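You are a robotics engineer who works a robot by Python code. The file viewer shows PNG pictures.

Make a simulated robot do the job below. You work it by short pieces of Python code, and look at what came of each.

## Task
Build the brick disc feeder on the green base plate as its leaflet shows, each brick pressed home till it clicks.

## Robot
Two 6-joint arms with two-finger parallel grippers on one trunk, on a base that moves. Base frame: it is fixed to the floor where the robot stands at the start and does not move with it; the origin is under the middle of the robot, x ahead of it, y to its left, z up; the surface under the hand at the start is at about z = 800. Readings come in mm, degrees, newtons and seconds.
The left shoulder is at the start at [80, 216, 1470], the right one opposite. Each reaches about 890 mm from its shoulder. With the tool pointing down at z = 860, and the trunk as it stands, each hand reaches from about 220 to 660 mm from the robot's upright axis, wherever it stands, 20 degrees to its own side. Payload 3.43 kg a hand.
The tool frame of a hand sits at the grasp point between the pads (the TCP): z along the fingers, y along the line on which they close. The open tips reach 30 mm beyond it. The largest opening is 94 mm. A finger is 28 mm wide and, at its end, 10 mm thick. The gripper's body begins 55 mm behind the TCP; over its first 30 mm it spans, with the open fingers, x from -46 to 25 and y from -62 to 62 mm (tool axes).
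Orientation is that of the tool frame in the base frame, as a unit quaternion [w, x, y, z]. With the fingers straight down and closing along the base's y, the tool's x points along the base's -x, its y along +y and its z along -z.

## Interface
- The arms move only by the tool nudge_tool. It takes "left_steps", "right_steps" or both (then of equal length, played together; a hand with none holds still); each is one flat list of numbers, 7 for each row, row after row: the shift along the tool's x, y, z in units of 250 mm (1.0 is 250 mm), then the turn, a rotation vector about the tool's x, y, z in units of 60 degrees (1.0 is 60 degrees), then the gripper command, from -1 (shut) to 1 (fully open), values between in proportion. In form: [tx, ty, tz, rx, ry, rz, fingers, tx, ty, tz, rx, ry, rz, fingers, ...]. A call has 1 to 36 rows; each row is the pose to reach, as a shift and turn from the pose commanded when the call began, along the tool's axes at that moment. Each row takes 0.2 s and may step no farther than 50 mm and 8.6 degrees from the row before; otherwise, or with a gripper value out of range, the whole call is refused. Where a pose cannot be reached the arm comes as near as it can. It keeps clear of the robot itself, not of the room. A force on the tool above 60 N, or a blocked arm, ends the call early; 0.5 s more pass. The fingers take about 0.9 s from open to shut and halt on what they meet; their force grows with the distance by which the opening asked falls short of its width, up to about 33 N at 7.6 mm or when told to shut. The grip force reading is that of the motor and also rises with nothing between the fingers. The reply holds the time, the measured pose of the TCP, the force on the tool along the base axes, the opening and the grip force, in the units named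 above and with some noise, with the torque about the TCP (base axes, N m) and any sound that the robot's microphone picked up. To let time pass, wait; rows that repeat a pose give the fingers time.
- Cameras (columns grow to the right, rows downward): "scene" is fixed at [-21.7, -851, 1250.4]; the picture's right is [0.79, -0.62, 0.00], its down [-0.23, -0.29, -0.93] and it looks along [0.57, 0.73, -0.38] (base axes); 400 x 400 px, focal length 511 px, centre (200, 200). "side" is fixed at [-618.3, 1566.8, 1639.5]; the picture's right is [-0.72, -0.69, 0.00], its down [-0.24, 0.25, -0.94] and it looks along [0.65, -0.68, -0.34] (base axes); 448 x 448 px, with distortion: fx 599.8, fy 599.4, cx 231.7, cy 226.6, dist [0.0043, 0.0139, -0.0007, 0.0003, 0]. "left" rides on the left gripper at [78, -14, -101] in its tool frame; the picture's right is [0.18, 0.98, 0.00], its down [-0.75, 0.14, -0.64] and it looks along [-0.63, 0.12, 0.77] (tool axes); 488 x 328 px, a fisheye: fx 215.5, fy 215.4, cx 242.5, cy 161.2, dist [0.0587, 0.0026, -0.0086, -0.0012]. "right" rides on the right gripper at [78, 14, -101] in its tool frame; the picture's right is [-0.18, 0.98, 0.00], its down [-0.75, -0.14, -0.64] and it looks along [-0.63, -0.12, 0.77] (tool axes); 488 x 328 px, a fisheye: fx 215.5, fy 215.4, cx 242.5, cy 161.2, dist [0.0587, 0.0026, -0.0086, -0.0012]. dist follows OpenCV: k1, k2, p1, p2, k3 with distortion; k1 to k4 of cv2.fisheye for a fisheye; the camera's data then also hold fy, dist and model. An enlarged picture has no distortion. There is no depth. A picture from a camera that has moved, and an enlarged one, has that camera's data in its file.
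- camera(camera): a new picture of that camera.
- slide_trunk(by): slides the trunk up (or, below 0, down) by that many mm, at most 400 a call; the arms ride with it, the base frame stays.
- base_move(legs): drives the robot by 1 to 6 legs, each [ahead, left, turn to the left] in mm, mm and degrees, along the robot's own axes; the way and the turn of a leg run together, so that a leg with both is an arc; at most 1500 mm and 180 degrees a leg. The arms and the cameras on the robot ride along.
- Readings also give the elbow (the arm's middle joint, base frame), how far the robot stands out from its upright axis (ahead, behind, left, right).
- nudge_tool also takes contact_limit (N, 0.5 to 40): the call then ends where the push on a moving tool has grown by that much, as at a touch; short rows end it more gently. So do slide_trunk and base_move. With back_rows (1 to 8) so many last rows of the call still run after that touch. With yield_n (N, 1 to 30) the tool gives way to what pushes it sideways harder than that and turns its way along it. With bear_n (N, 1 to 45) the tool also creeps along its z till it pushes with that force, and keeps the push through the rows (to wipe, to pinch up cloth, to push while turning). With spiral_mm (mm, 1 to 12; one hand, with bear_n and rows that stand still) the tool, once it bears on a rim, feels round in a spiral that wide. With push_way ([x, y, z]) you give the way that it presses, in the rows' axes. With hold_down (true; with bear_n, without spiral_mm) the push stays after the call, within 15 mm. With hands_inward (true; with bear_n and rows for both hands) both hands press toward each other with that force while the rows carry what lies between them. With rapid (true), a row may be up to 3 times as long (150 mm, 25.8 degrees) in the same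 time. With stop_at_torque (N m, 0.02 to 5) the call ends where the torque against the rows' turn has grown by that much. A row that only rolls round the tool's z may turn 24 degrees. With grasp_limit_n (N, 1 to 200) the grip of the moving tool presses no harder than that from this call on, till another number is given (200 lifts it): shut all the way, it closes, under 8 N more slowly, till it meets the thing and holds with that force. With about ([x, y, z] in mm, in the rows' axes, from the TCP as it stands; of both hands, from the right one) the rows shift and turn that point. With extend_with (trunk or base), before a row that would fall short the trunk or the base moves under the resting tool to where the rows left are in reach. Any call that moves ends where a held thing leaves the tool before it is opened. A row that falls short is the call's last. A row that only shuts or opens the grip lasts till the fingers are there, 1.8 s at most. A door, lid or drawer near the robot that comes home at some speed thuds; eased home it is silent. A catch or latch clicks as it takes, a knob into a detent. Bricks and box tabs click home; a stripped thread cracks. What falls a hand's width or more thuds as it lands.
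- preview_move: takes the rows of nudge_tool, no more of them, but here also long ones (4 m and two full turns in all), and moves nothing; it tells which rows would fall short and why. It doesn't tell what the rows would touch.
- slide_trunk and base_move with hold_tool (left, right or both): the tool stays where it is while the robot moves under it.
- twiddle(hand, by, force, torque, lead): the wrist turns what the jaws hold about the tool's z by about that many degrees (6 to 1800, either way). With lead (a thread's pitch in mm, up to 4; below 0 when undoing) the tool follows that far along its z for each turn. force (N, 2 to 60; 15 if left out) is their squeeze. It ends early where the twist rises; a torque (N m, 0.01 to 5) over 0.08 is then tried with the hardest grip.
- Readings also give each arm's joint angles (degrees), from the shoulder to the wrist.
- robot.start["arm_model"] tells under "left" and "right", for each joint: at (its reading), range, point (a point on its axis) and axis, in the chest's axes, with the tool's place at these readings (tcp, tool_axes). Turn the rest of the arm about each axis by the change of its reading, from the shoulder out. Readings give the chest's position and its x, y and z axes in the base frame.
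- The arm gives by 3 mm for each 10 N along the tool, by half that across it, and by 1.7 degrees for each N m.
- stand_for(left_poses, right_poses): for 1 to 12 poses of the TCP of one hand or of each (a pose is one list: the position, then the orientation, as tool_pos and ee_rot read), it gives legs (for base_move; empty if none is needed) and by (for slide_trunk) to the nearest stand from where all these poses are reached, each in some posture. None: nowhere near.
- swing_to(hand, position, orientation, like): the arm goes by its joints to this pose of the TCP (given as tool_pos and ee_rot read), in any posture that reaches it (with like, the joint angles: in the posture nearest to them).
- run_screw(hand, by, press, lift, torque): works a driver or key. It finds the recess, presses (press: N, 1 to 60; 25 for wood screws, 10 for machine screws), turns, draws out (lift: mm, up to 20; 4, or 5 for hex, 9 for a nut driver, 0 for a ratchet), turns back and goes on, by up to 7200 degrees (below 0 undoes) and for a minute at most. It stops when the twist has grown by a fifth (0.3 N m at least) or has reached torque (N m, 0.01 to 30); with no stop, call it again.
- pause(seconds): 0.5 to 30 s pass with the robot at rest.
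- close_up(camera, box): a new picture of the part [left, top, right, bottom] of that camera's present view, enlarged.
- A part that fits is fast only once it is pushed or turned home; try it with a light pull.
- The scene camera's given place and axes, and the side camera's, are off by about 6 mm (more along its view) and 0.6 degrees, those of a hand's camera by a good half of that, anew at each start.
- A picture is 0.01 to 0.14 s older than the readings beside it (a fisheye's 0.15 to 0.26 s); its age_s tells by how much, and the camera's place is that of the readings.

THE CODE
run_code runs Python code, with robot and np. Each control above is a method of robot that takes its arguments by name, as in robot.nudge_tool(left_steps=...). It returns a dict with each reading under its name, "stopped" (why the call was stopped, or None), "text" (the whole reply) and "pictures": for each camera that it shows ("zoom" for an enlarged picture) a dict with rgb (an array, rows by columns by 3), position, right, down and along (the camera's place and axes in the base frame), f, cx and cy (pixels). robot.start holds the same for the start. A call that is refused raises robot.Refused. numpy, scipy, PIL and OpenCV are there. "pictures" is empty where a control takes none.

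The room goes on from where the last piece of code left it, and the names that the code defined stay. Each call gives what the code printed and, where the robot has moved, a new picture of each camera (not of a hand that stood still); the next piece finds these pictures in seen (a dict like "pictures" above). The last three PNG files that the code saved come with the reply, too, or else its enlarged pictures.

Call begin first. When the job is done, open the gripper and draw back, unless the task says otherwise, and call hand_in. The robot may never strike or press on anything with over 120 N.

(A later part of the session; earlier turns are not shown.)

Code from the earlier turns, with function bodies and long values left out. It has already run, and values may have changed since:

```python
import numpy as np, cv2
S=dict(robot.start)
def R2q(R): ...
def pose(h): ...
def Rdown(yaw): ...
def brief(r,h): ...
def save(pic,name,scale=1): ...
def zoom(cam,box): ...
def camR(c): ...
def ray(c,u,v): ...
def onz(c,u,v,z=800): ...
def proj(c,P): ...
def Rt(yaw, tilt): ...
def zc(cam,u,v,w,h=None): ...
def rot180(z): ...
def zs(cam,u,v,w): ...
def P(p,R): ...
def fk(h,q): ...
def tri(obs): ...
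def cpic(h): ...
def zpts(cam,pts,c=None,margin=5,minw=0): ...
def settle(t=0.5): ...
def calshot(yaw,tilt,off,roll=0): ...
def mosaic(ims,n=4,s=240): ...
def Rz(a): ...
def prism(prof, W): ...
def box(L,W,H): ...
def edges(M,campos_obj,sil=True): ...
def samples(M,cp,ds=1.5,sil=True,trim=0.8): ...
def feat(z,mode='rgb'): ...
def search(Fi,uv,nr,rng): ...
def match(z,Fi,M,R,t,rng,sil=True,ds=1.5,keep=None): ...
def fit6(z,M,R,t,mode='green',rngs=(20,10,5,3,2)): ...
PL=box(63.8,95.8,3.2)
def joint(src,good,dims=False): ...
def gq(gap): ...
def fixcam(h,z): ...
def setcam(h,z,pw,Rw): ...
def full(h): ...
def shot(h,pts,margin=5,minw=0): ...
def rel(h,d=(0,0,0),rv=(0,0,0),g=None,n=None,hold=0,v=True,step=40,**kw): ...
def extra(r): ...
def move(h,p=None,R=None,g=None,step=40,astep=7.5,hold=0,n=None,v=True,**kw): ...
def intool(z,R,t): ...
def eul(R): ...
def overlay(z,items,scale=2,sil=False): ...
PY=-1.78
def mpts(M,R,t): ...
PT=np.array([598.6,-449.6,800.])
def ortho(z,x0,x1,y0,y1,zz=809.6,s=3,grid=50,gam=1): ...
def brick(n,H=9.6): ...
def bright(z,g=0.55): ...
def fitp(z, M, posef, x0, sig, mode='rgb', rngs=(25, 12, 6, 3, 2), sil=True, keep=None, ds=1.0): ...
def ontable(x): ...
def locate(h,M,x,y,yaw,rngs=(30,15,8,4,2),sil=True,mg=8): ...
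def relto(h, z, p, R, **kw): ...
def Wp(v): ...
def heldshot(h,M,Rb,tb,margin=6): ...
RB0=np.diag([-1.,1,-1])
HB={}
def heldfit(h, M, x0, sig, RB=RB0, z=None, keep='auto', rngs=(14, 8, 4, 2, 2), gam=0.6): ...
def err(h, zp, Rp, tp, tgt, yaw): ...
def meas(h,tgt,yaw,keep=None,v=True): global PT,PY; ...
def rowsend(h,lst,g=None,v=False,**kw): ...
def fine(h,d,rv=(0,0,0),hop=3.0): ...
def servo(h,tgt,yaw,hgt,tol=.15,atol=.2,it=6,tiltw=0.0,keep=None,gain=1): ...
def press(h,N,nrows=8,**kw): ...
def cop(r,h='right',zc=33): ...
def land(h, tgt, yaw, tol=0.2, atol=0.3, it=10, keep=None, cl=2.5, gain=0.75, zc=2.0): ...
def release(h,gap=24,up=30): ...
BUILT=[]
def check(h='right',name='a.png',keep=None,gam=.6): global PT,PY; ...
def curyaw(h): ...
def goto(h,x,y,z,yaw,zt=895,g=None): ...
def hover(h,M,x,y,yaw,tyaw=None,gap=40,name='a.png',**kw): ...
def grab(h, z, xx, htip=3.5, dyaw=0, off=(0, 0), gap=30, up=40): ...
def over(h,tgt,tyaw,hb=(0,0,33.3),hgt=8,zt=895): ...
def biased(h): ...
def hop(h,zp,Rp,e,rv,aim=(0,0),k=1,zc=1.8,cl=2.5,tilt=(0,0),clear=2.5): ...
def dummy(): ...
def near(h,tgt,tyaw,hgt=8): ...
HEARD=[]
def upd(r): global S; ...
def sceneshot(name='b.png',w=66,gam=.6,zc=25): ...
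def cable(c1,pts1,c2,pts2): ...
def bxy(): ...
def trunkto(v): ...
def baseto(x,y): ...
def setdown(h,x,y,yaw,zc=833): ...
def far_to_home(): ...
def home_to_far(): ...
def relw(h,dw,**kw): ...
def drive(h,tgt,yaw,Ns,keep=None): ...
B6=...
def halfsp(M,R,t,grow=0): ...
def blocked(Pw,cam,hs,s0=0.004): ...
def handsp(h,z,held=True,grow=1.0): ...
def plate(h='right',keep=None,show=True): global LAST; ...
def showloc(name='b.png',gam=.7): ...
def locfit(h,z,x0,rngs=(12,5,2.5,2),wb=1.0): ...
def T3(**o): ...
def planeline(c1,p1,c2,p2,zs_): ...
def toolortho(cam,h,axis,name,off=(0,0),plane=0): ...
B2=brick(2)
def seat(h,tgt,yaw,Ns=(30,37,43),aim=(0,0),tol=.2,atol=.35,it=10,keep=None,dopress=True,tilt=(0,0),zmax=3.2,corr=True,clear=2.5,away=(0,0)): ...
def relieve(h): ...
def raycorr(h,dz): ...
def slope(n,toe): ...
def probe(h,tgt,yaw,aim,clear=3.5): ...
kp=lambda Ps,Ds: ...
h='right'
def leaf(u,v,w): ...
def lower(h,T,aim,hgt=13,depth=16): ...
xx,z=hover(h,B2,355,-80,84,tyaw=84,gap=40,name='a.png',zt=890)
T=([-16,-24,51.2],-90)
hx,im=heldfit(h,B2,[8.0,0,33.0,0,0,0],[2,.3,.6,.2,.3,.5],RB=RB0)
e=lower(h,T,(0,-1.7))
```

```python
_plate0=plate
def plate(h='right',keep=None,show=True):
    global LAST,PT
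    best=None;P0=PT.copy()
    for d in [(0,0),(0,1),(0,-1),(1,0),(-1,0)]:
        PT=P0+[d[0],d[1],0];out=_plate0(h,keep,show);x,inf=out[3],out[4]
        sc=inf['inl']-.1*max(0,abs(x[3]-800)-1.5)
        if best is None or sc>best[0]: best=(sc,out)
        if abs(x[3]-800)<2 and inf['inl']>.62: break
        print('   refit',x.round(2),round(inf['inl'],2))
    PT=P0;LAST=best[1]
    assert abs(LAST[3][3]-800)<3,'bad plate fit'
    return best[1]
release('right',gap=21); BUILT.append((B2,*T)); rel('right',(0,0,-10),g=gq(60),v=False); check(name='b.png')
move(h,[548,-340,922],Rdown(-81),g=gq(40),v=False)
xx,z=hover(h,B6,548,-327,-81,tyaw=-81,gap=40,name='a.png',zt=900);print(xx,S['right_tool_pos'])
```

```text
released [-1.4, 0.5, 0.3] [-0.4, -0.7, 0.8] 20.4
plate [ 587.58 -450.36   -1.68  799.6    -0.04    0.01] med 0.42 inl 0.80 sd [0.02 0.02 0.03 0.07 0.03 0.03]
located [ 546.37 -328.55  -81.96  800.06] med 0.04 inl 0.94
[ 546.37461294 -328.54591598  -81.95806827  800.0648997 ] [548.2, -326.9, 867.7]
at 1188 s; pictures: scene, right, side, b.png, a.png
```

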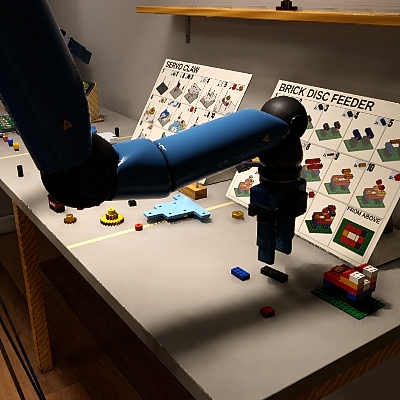

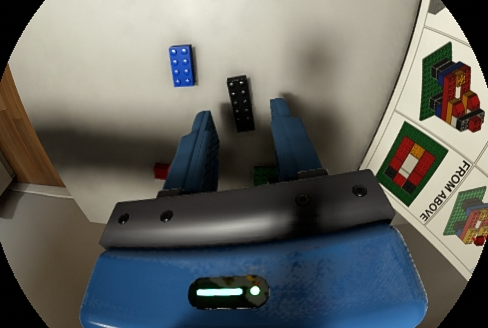

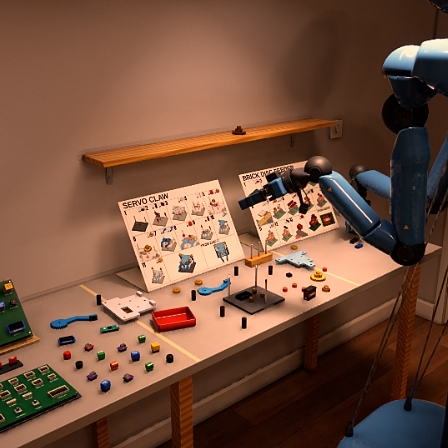

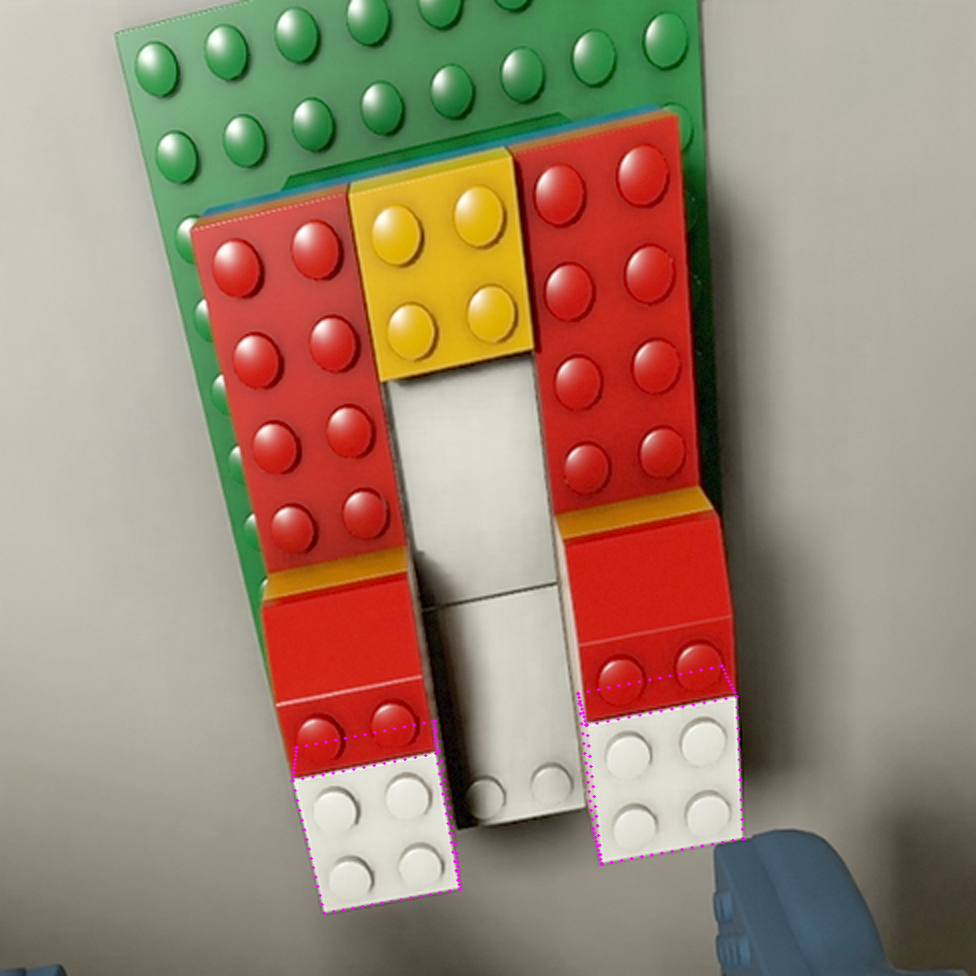

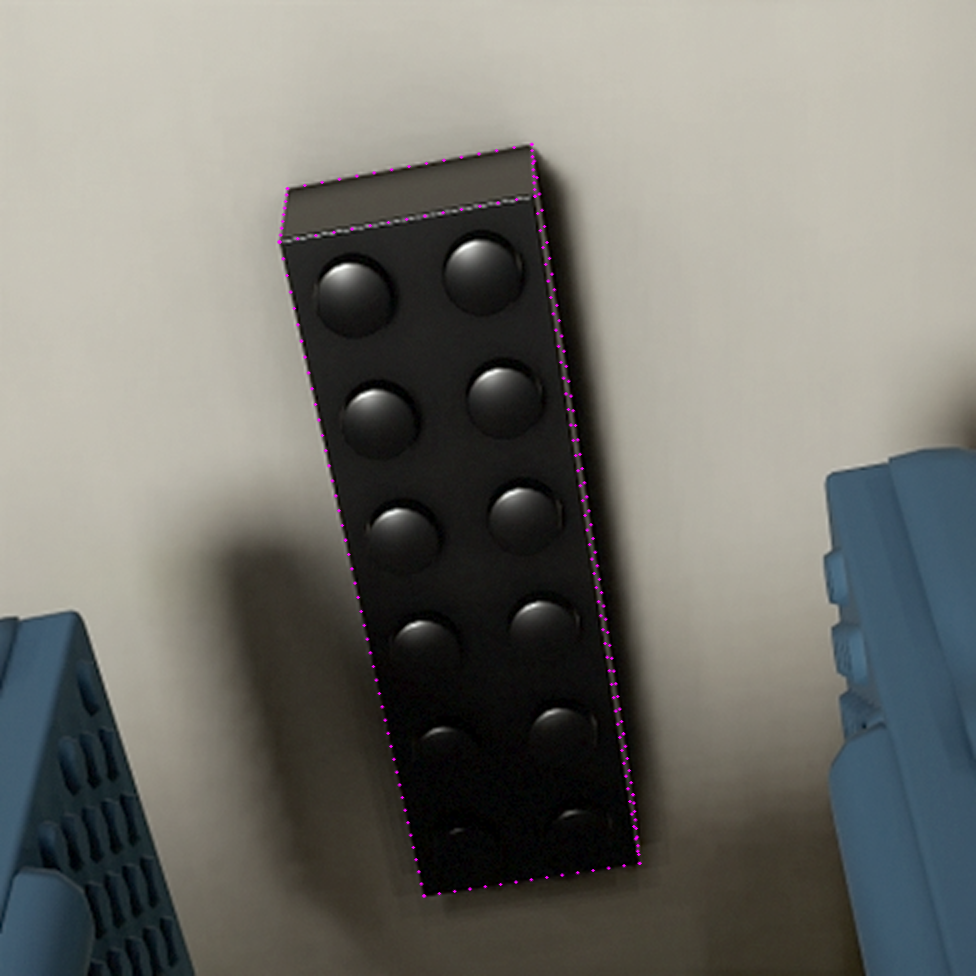

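```python
grab(h,z,xx,htip=3.5,dyaw=0,off=(0,0),gap=30);settle(.6)
hx,im=heldfit(h,B6,[0,0,33.5,0,0,0],[2,.3,.6,.2,.3,.5],RB=RB0);save(im,'a.png');biased(h)
T=([0,-24,60.8],0)
move(h,[546,-335,925],Rdown(-60),v=False)
over(h,T[0],0,hb=HB[h]['t'],hgt=12,zt=925)
meas(h,*T);showloc('b.png')
```

```text
touch [547.7, -328.8, 828.8] True
grip 14.9 32.9 [0.3, 0.4, 0.0]
lifted 14.9 [0.3, 0.2, 0.2]
held [ 0.82  0.05 33.17 -0.04  0.5  -0.09] med 0.15 inl 0.88 sd [0.09 0.06 0.26 0.16 0.13 0.12]
 e [ 0.56 -0.09 10.93] rv [0.02 0.37 0.56] plate [ 588.04 -449.91   -1.68  800.  ] med 0.29 inl 0.78 [588.5, -473.9, 905.3] 1199.9
at 1200 s; pictures: scene, right, side, a.png, b.png
```

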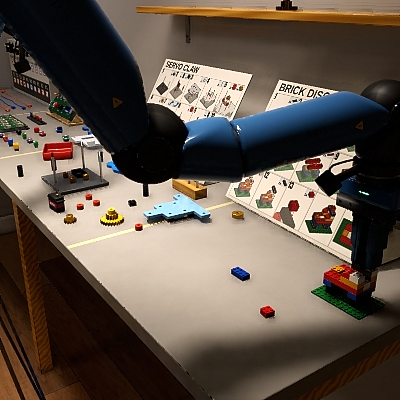

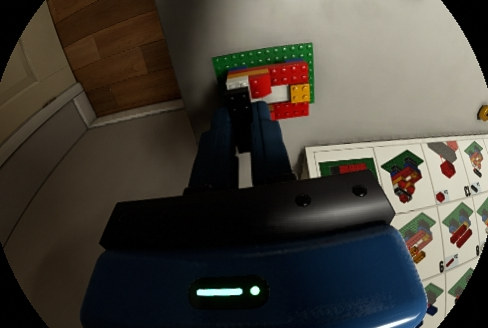

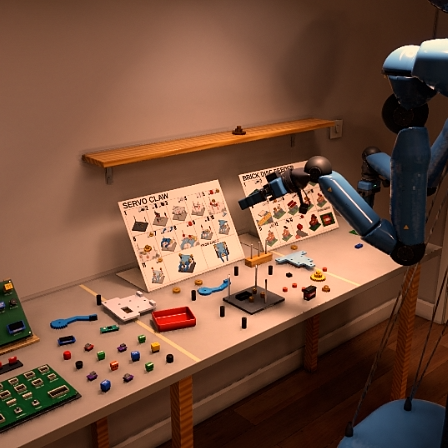

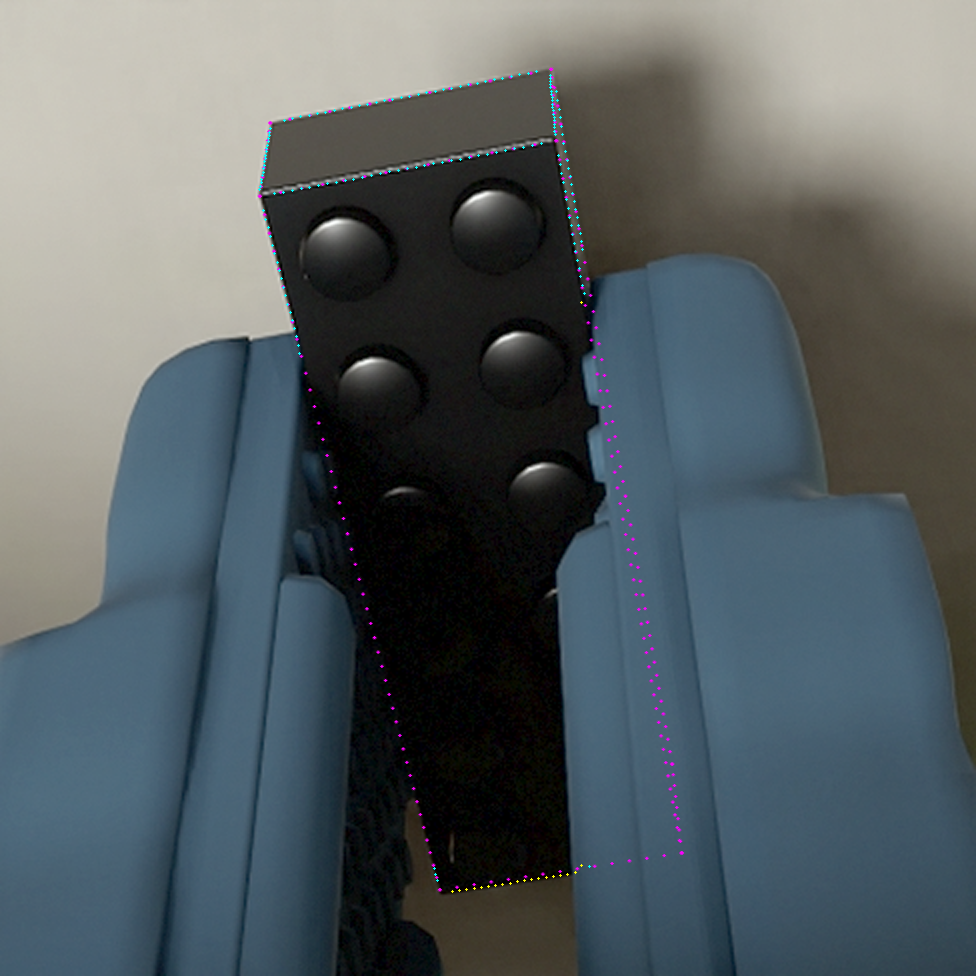

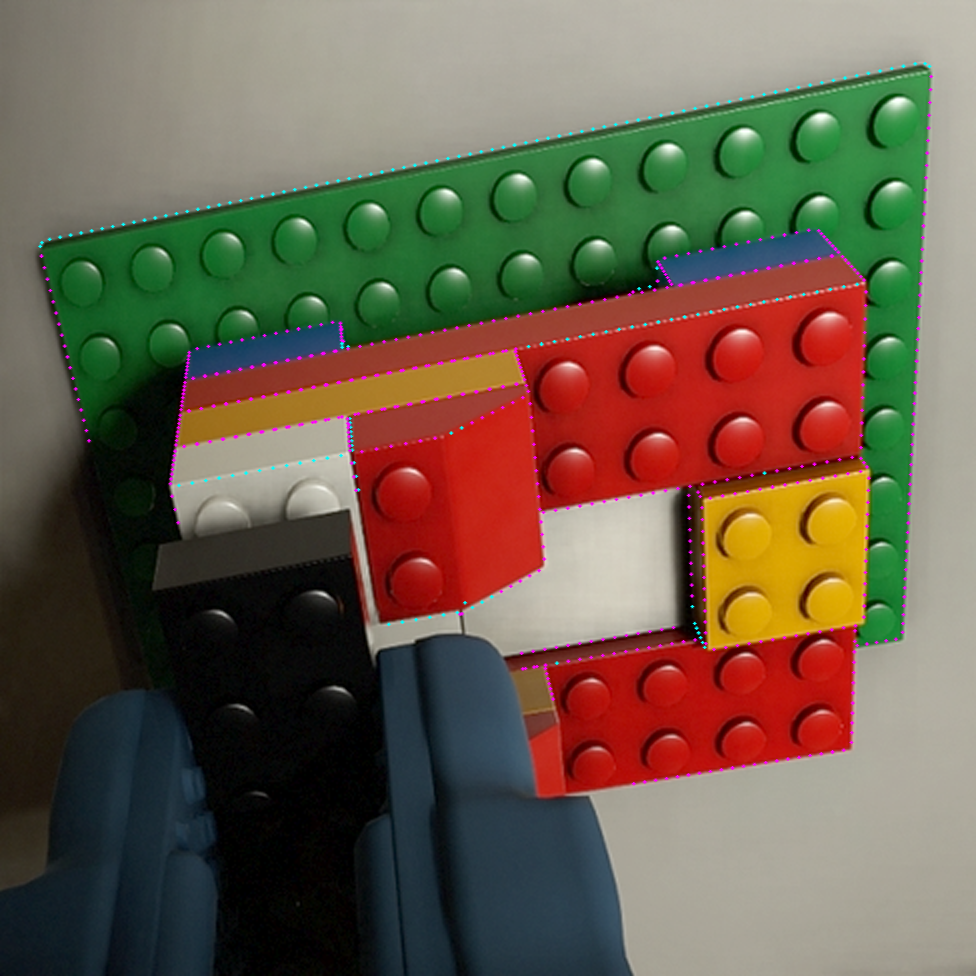

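```python
print('probe',probe(h,*T,(0,-1.1),clear=3.0))
ok=seat(h,*T,Ns=(28,33),tol=.18,atol=.35,zmax=3.4,corr=False,clear=2.6);print(ok,HEARD[-2:])
```

```text
e [ 0.53 -0.07 11.06] rv [0.03 0.36 0.56] plate [ 588.06 -449.94   -1.68  799.87] med 0.31 inl 0.77 [588.5, -473.9, 905.3] 1199.9
 e [-0.09 -1.05  1.11] rv [-0.    0.41  0.05] plate [ 588.07 -449.37   -1.71  801.22] med 0.27 inl 0.80 [587.4, -474.2, 896.4] 1203.4
   corr -0.61
probe True
 e [-0.44 -1.    1.72] rv [-0.01  0.41  0.05] plate [ 588.08 -449.36   -1.71  801.23] med 0.27 inl 0.80 [587.4, -474.2, 896.4] 1203.4
 e [ 0.08 -0.45  1.87] rv [0.03 0.43 0.04] plate [ 588.13 -449.15   -1.7   800.6 ] med 0.27 inl 0.80 [589.0, -473.6, 895.8] 1206.6
 e [-0.25  0.06  1.54] rv [ 0.    0.44 -0.04] plate [ 589.47 -450.2    -2.03  799.33] med 0.26 inl 0.80 [589.0, -474.8, 894.2] 1210.1
   F [-4.0, -1.4, 26.3] cop [-0.7  1.8]
 e [-0.17 -0.06  0.17] rv [-0.31  0.01 -0.09] plate [ 587.83 -450.     -1.98  800.3 ] med 0.23 inl 0.79 [586.4, -474.4, 894.3] 1212.5
   **  1214.2 heard: click
   >> heard: click
   F [-4.3, 0.1, 33.2] cop [-3.3  0.8]
 e [-0.11 -0.03 -0.09] rv [-0.38 -0.03 -0.09] plate [ 587.94 -450.11   -1.96  800.14] med 0.24 inl 0.80 [586.6, -474.4, 893.9] 1214.8
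True [(1178.6, 'heard: click'), (1214.2, 'heard: click')]
at 1215 s; pictures: scene, right, left, side, 1899_zoom.png, 1903_zoom.png, 1907_zoom.png
```

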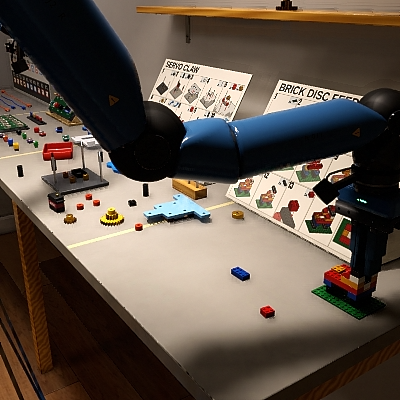

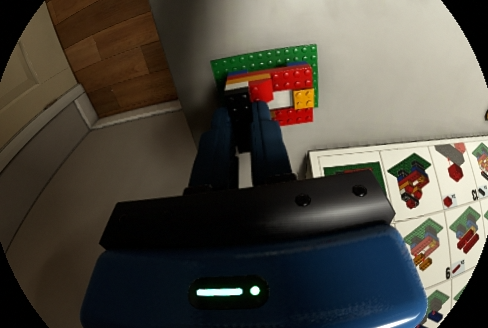

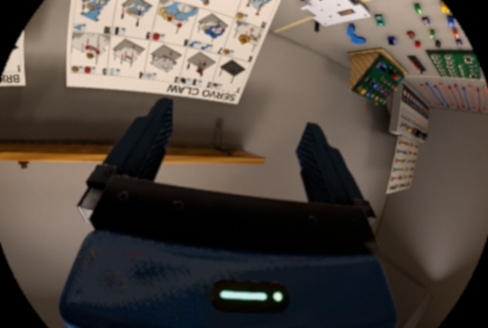

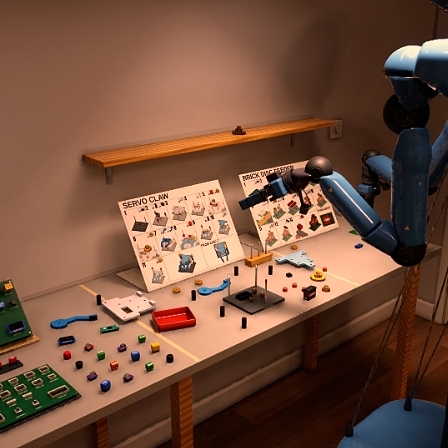

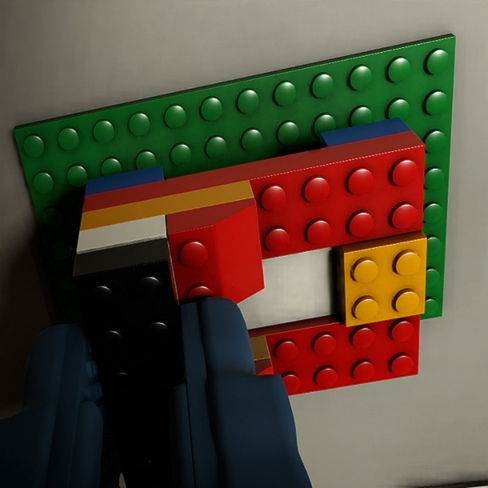

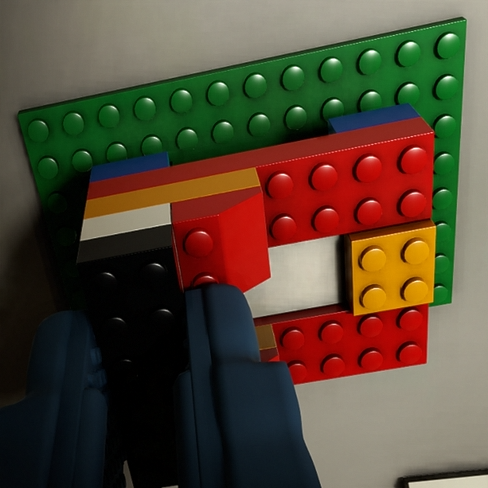

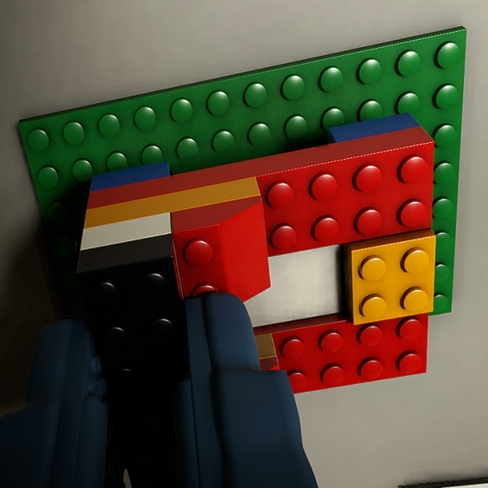

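```python
release('right',gap=26); BUILT.append((B6,*T)); rel('right',(0,0,-8),g=gq(60),v=False); check(name='b.png')
move(h,[500,-420,925],Rdown(-9),g=gq(40),v=False)
xx,z=hover(h,B2,459,-401,-9,tyaw=-9,gap=40,name='a.png',zt=900);print(xx,S['right_tool_pos'])
```

```text
released [1.0, 0.5, 0.6] [-0.4, -0.1, -0.8] 25.5
plate [ 588.97 -449.49   -2.01  799.43   -0.04   -0.09] med 0.35 inl 0.76 sd [0.03 0.02 0.03 0.07 0.02 0.03]
located [ 457.59 -402.37   -9.98  799.96] med 0.28 inl 0.71
[ 457.59372227 -402.37144184   -9.98454959  799.95803597] [457.2, -403.6, 863.9]
at 1223 s; pictures: scene, right, left, side, b.png, a.png
```

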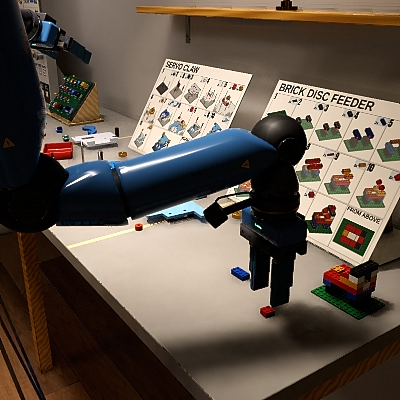

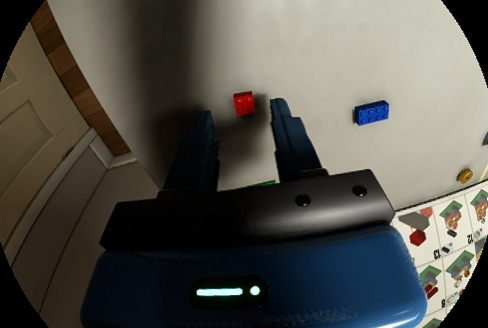

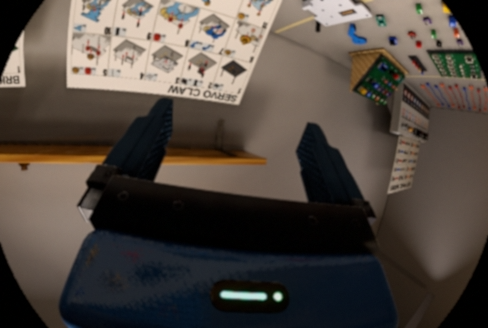

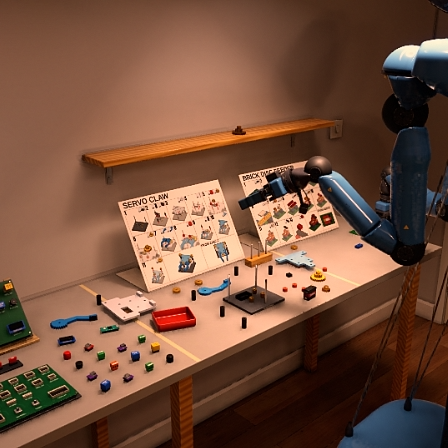

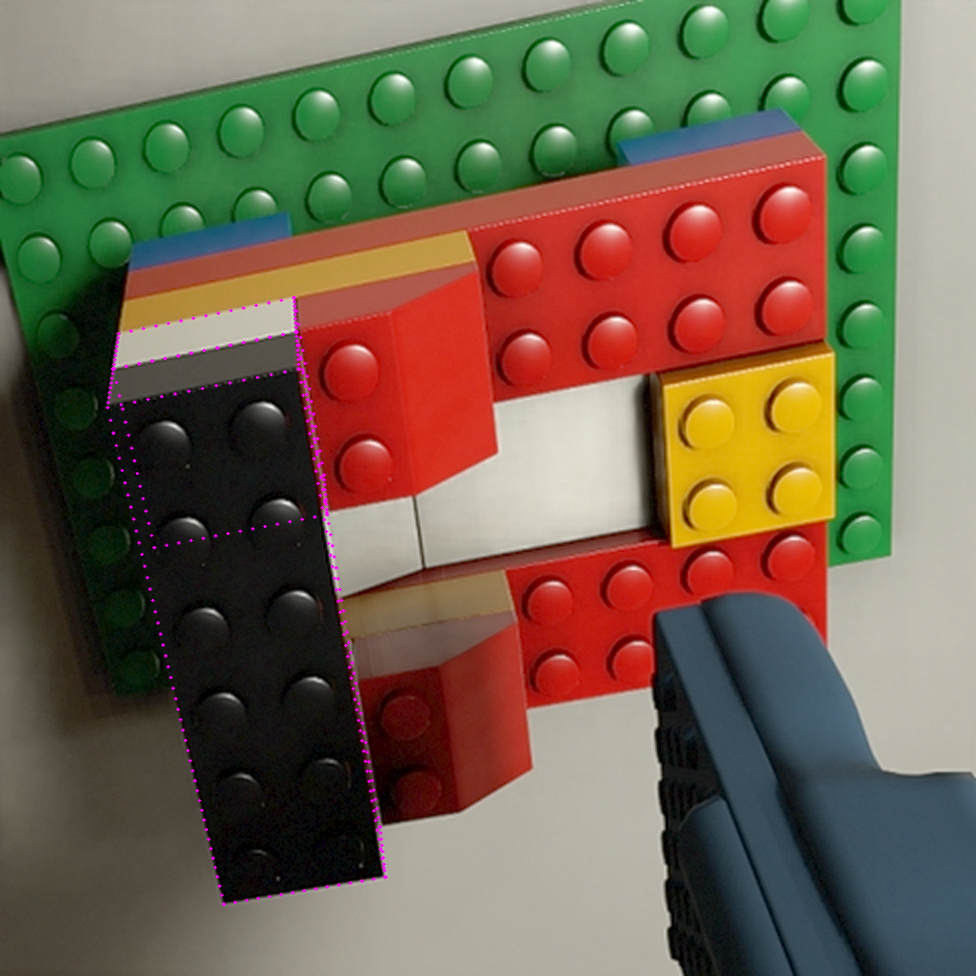

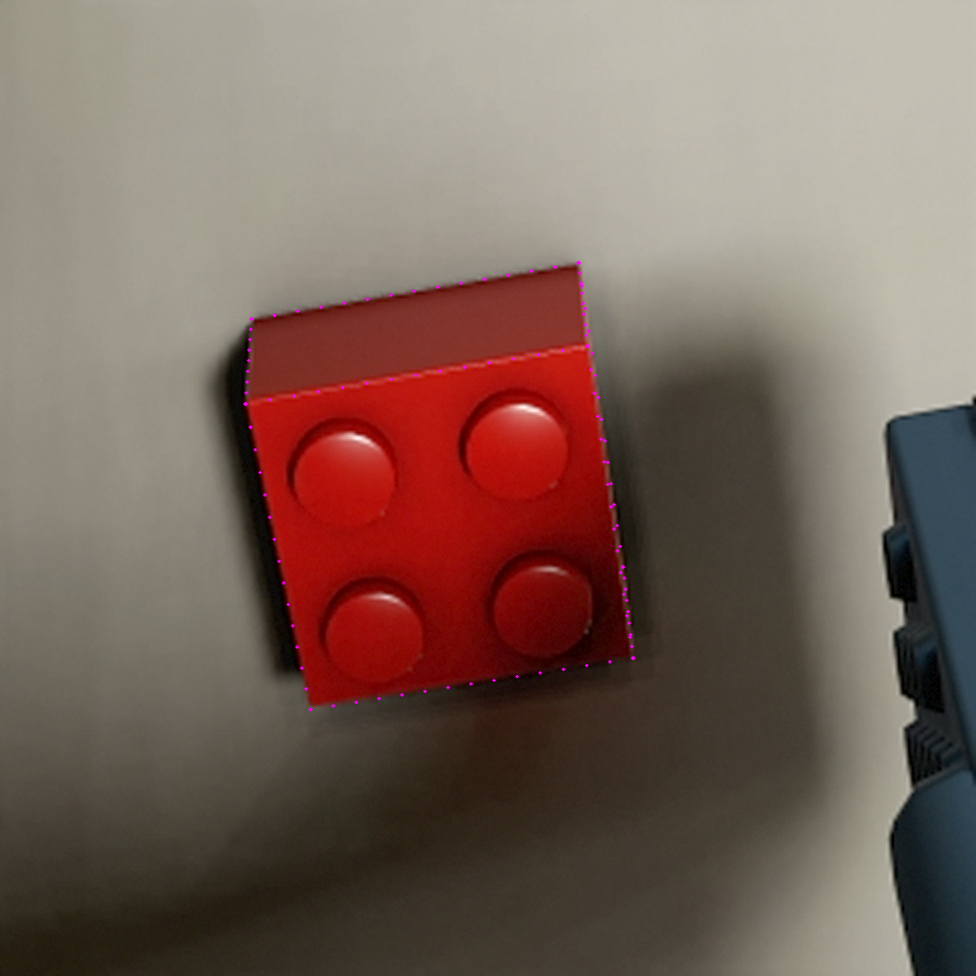

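```python
grab(h,z,xx,htip=2.8,dyaw=0,off=(0,0),gap=30);settle(.6)
hx,im=heldfit(h,B2,[0,0,32.8,0,0,0],[2,.3,.6,.2,.3,.5],RB=RB0);save(im,'a.png');biased(h)
T=([0,-24,70.4],0)
move(h,[470,-410,905],None,v=False);move(h,[505,-430,928],Rdown(-2),v=False)
over(h,T[0],0,hb=HB[h]['t'],hgt=11,zt=928)
meas(h,*T);showloc('b.png')
```

```text
touch [458.3, -401.8, 830.9] True
grip 14.3 33.5 [-0.4, 0.3, -0.1]
lifted 14.3 [0.4, -0.2, 0.4]
held [ 0.54 -0.   33.06  0.    0.38 -0.05] med 0.13 inl 0.95 sd [0.09 0.3  0.15 0.2  0.15 0.22]
 e [ 2.09 -0.26  9.44] rv [ 0.01  0.55 -0.17] plate [ 587.05 -449.76   -1.97  800.4 ] med 0.27 inl 0.78 [588.4, -473.7, 914.0] 1234.6
at 1235 s; pictures: scene, right, side, a.png, b.png
```

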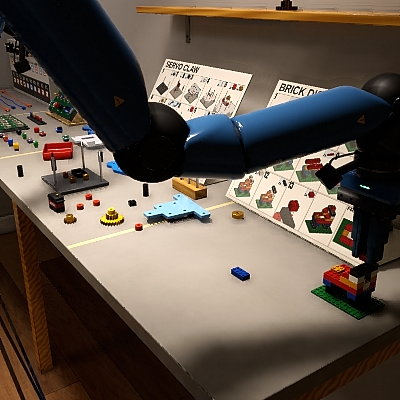

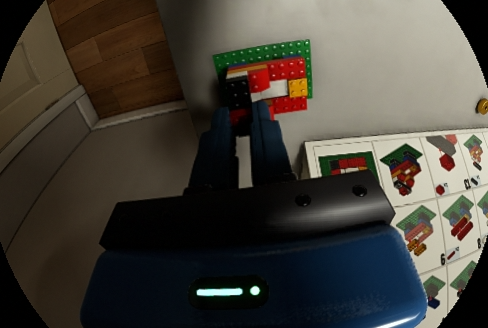

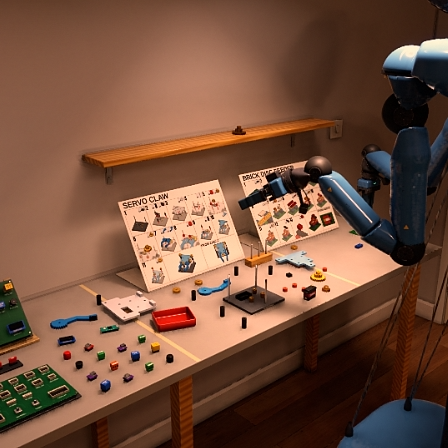

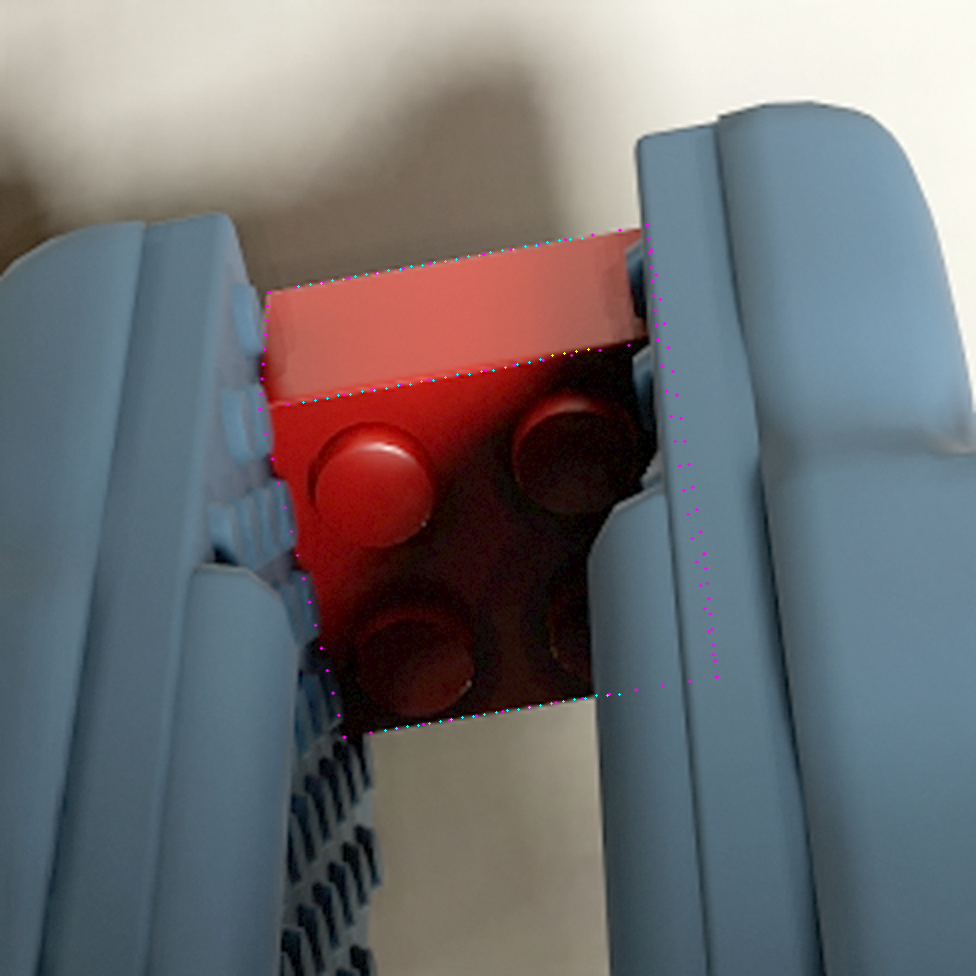

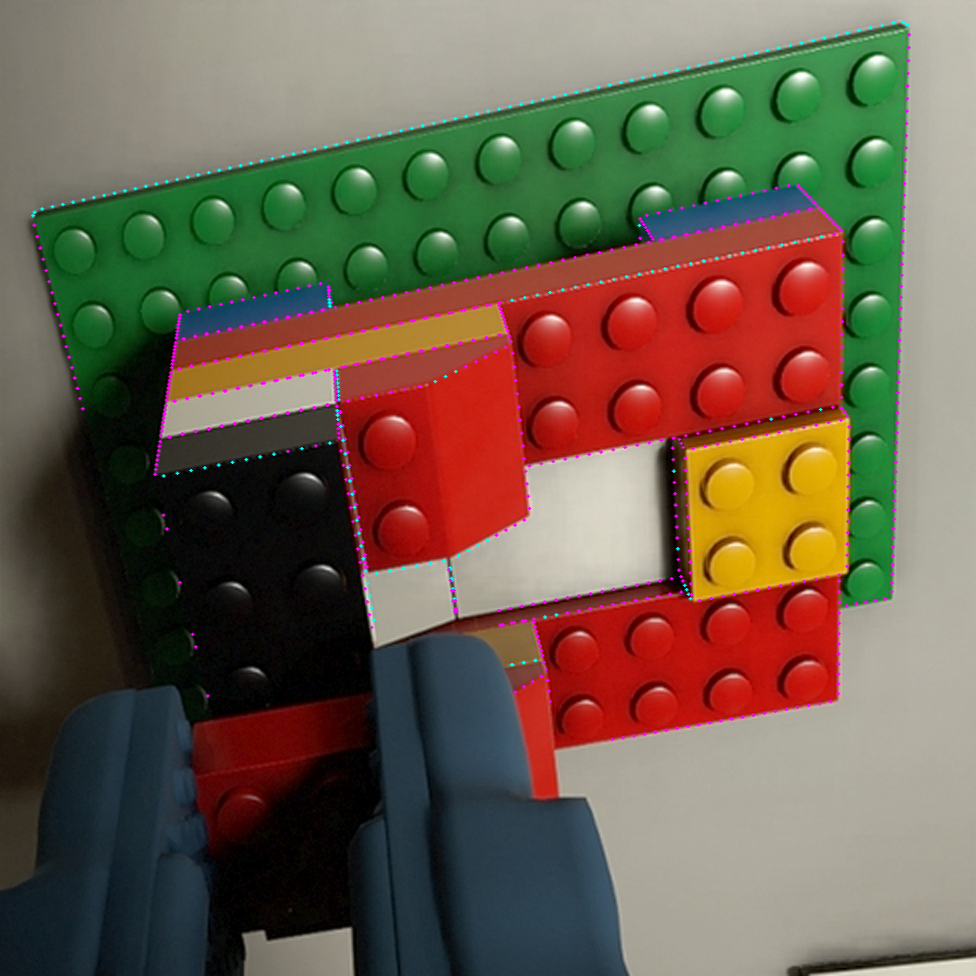

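```python
print('probe',probe(h,*T,(0,-1.1),clear=3.0))
ok=seat(h,*T,Ns=(16,21,26),tol=.18,atol=.6,zmax=3.4,corr=False,clear=2.6);print(ok,HEARD[-2:])
```

```text
e [ 2.1  -0.28  9.46] rv [ 0.01  0.55 -0.17] plate [ 587.04 -449.74   -1.97  800.38] med 0.29 inl 0.79 [588.4, -473.7, 914.0] 1234.6
 e [ 0.34 -1.61  0.63] rv [ 0.03  0.49 -0.14] plate [ 587.76 -448.87   -2.01  800.62] med 0.29 inl 0.80 [588.1, -474.6, 904.9] 1238.3
 e [-0.01 -1.03  0.53] rv [-0.04  0.56  0.33] plate [ 587.2  -449.08   -2.01  800.14] med 0.26 inl 0.81 [586.9, -474.0, 904.2] 1241.8
 e [-0.33 -0.45  0.7 ] rv [-0.02  0.47 -0.17] plate [ 588.1  -448.82   -2.03  800.4 ] med 0.27 inl 0.80 [587.6, -472.6, 905.3] 1245.3
probe False
 e [-0.3  -0.47  0.5 ] rv [-0.03  0.48 -0.17] plate [ 588.09 -448.79   -2.03  800.6 ] med 0.27 inl 0.81 [587.6, -472.6, 905.3] 1245.3
 e [-0.43 -0.29  0.53] rv [-0.03  0.47 -0.17] plate [ 587.85 -449.17   -2.03  800.11] med 0.26 inl 0.80 [587.0, -473.1, 904.4] 1248.7
   F [-3.0, -0.5, 16.2] cop [1.8 2.3]
 e [-0.37 -0.33  0.62] rv [-0.12  0.27 -0.2 ] plate [ 588.   -448.86   -1.98  799.67] med 0.25 inl 0.82 [587.1, -473.0, 904.4] 1250.9
   F [-2.8, 0.2, 20.6] cop [-1.8  1.1]
 e [-0.32 -0.32  0.6 ] rv [-0.19  0.24 -0.22] plate [ 588.02 -448.95   -1.96  799.6 ] med 0.27 inl 0.82 [587.2, -473.0, 904.3] 1253.2
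   F [-3.7, -0.2, 26.2] cop [-1.8  2.2]
 e [-0.31 -0.25  0.79] rv [-0.4   0.08 -0.27] plate [ 588.09 -449.77   -1.93  799.64] med 0.34 inl 0.81 [587.3, -473.0, 904.3] 1255.5
False [(1178.6, 'heard: click'), (1214.2, 'heard: click')]
at 1256 s; pictures: scene, right, left, side, 1974_zoom.png, 1978_zoom.png, 1982_zoom.png
```

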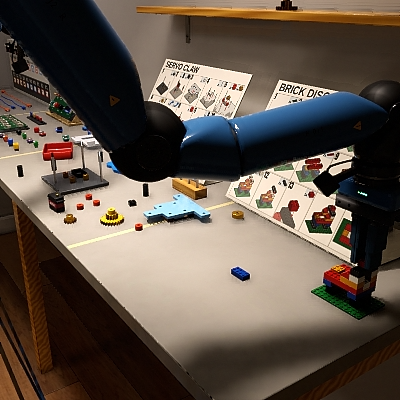

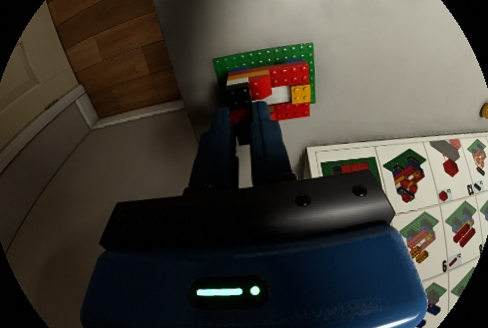

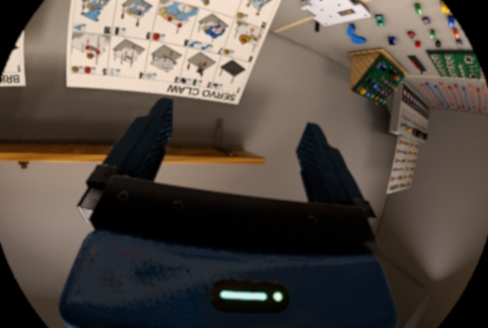

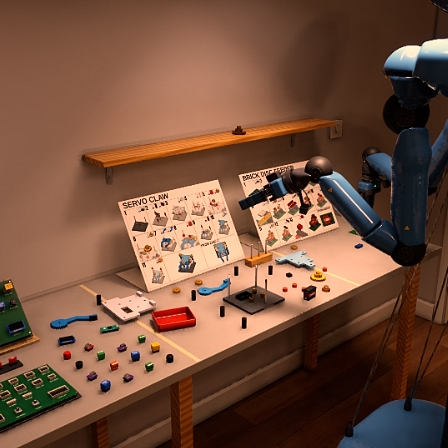

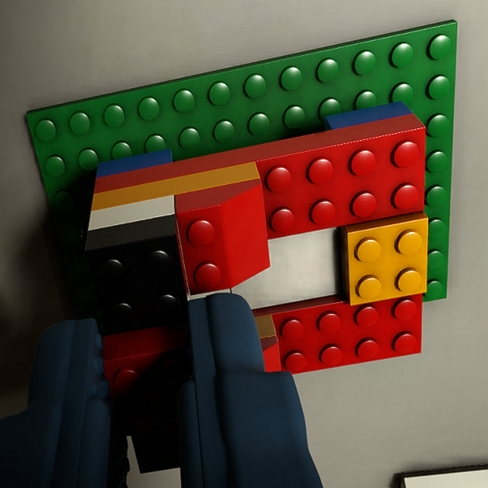

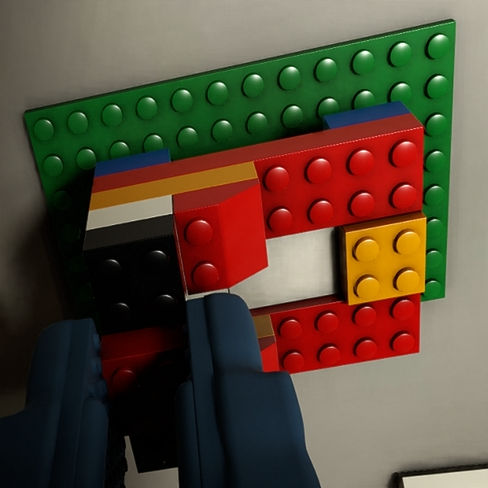

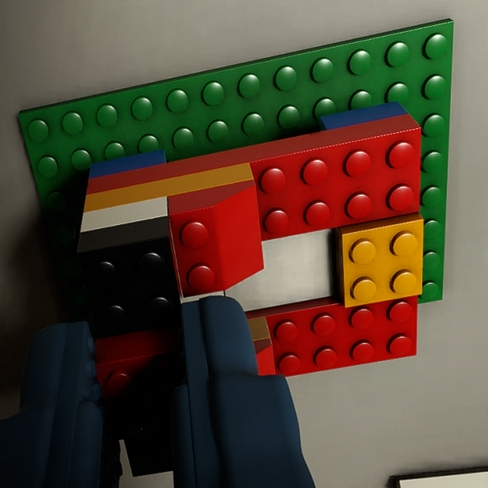

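```python
relieve(h)
old=HB[h]['x'].copy()
zp,Rp,tp,e,rv=meas(h,*T)
raycorr(h,0.57-1.72)
zp,Rp,tp,e,rv=meas(h,*T)
ok=seat(h,*T,Ns=(16,21),tol=.18,atol=.6,zmax=3.4,corr=False,clear=2.6);print(ok,HEARD[-2:])
```

```text
e [-0.4  -0.26  0.71] rv [-0.02  0.47 -0.2 ] plate [ 588.07 -449.15   -1.96  800.6 ] med 0.28 inl 0.80 [587.4, -473.1, 904.4] 1257.9
 e [-1.   -0.18  1.65] rv [-0.03  0.47 -0.2 ] plate [ 588.04 -449.12   -1.96  800.81] med 0.28 inl 0.80 [587.4, -473.1, 904.4] 1257.9
 e [-1.   -0.18  1.66] rv [-0.03  0.47 -0.2 ] plate [ 588.04 -449.12   -1.96  800.8 ] med 0.28 inl 0.80 [587.4, -473.1, 904.4] 1257.9
 e [-0.65  0.09  1.87] rv [-0.06  0.43  0.29] plate [ 587.93 -449.37   -1.93  799.86] med 0.30 inl 0.80 [587.3, -473.3, 903.9] 1261.2
 e [-0.17  0.03  1.44] rv [-0.05  0.45 -0.  ] plate [ 588.03 -449.25   -1.68  800.73] med 0.28 inl 0.79 [587.9, -473.1, 905.1] 1264.5
   **  1266.2 heard: click
   >> heard: click
   F [-2.0, 0.0, 15.1] cop [-4.2  4.6]
 e [-0.1  -0.02  0.01] rv [-0.18  0.33 -0.06] plate [ 587.64 -449.26   -1.62  801.19] med 0.27 inl 0.81 [588.1, -473.2, 904.7] 1266.8
True [(1214.2, 'heard: click'), (1266.2, 'heard: click')]
at 1267 s; pictures: scene, side, 1997_zoom.png, 2003_zoom.png, 2007_zoom.png
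```

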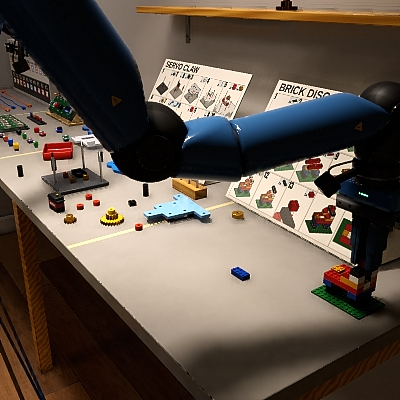

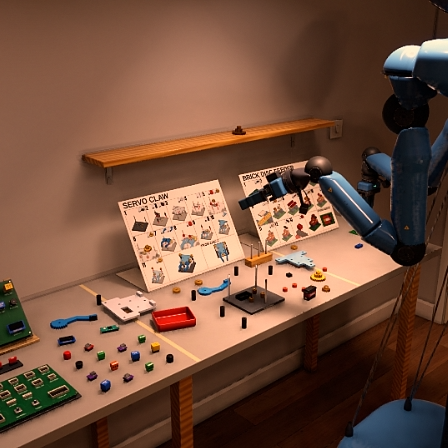

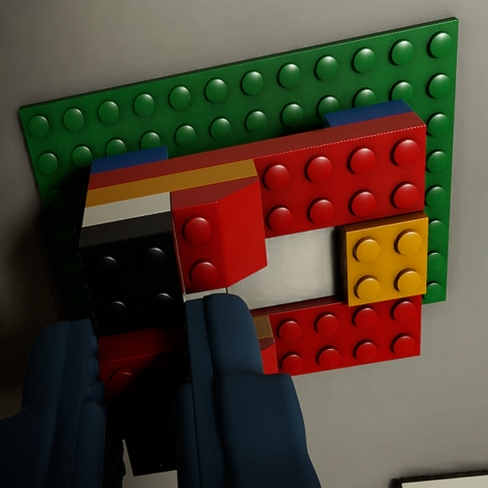

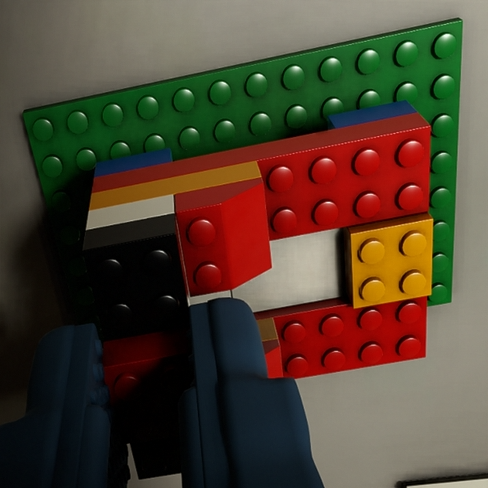

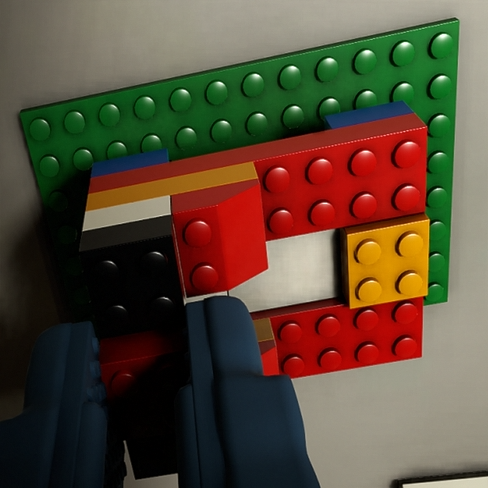

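```python
release('right',gap=28); BUILT.append((B2,*T)); rel('right',(0,0,-6),g=gq(80),v=False); check(name='b.png')
print(len(BUILT),len([x for x in HEARD if 'click' in x[1]]),[x for x in HEARD if 'click' not in x[1]])
move(h,[520,-460,940],Rt(0,15),g=1,v=False)
move(h,[500,-455,900],Rt(0,45),v=True);settle(.7)
pts=np.vstack([mpts(PL,Rz(PY),PT)]+[mpts(M,Rz(PY+y),Wp(t)) for M,t,y in BUILT])
z=shot(h,pts,margin=6);a=bright(z,.7)['rgb'];save(np.ascontiguousarray(a[::-1,::-1]),'a.png',2)
sceneshot('c.png',w=80,zc=35);
```

```text
released [-1.5, 0.5, 2.8] [0.4, 0.2, 0.7] 28.7
plate [ 588.85 -450.16   -2.04  799.65   -0.02   -0.08] med 0.31 inl 0.79 sd [0.03 0.02 0.02 0.07 0.02 0.03]
20 18 []
right t 1274.3 pos [499.8, -455.6, 898.8] F [0.1, -0.7, -0.2] T [0.01, 0.03, -0.04] gap 94.1 gf 0.1 stop None
at 1275 s; pictures: scene, right, side, b.png, a.png, c.png
```

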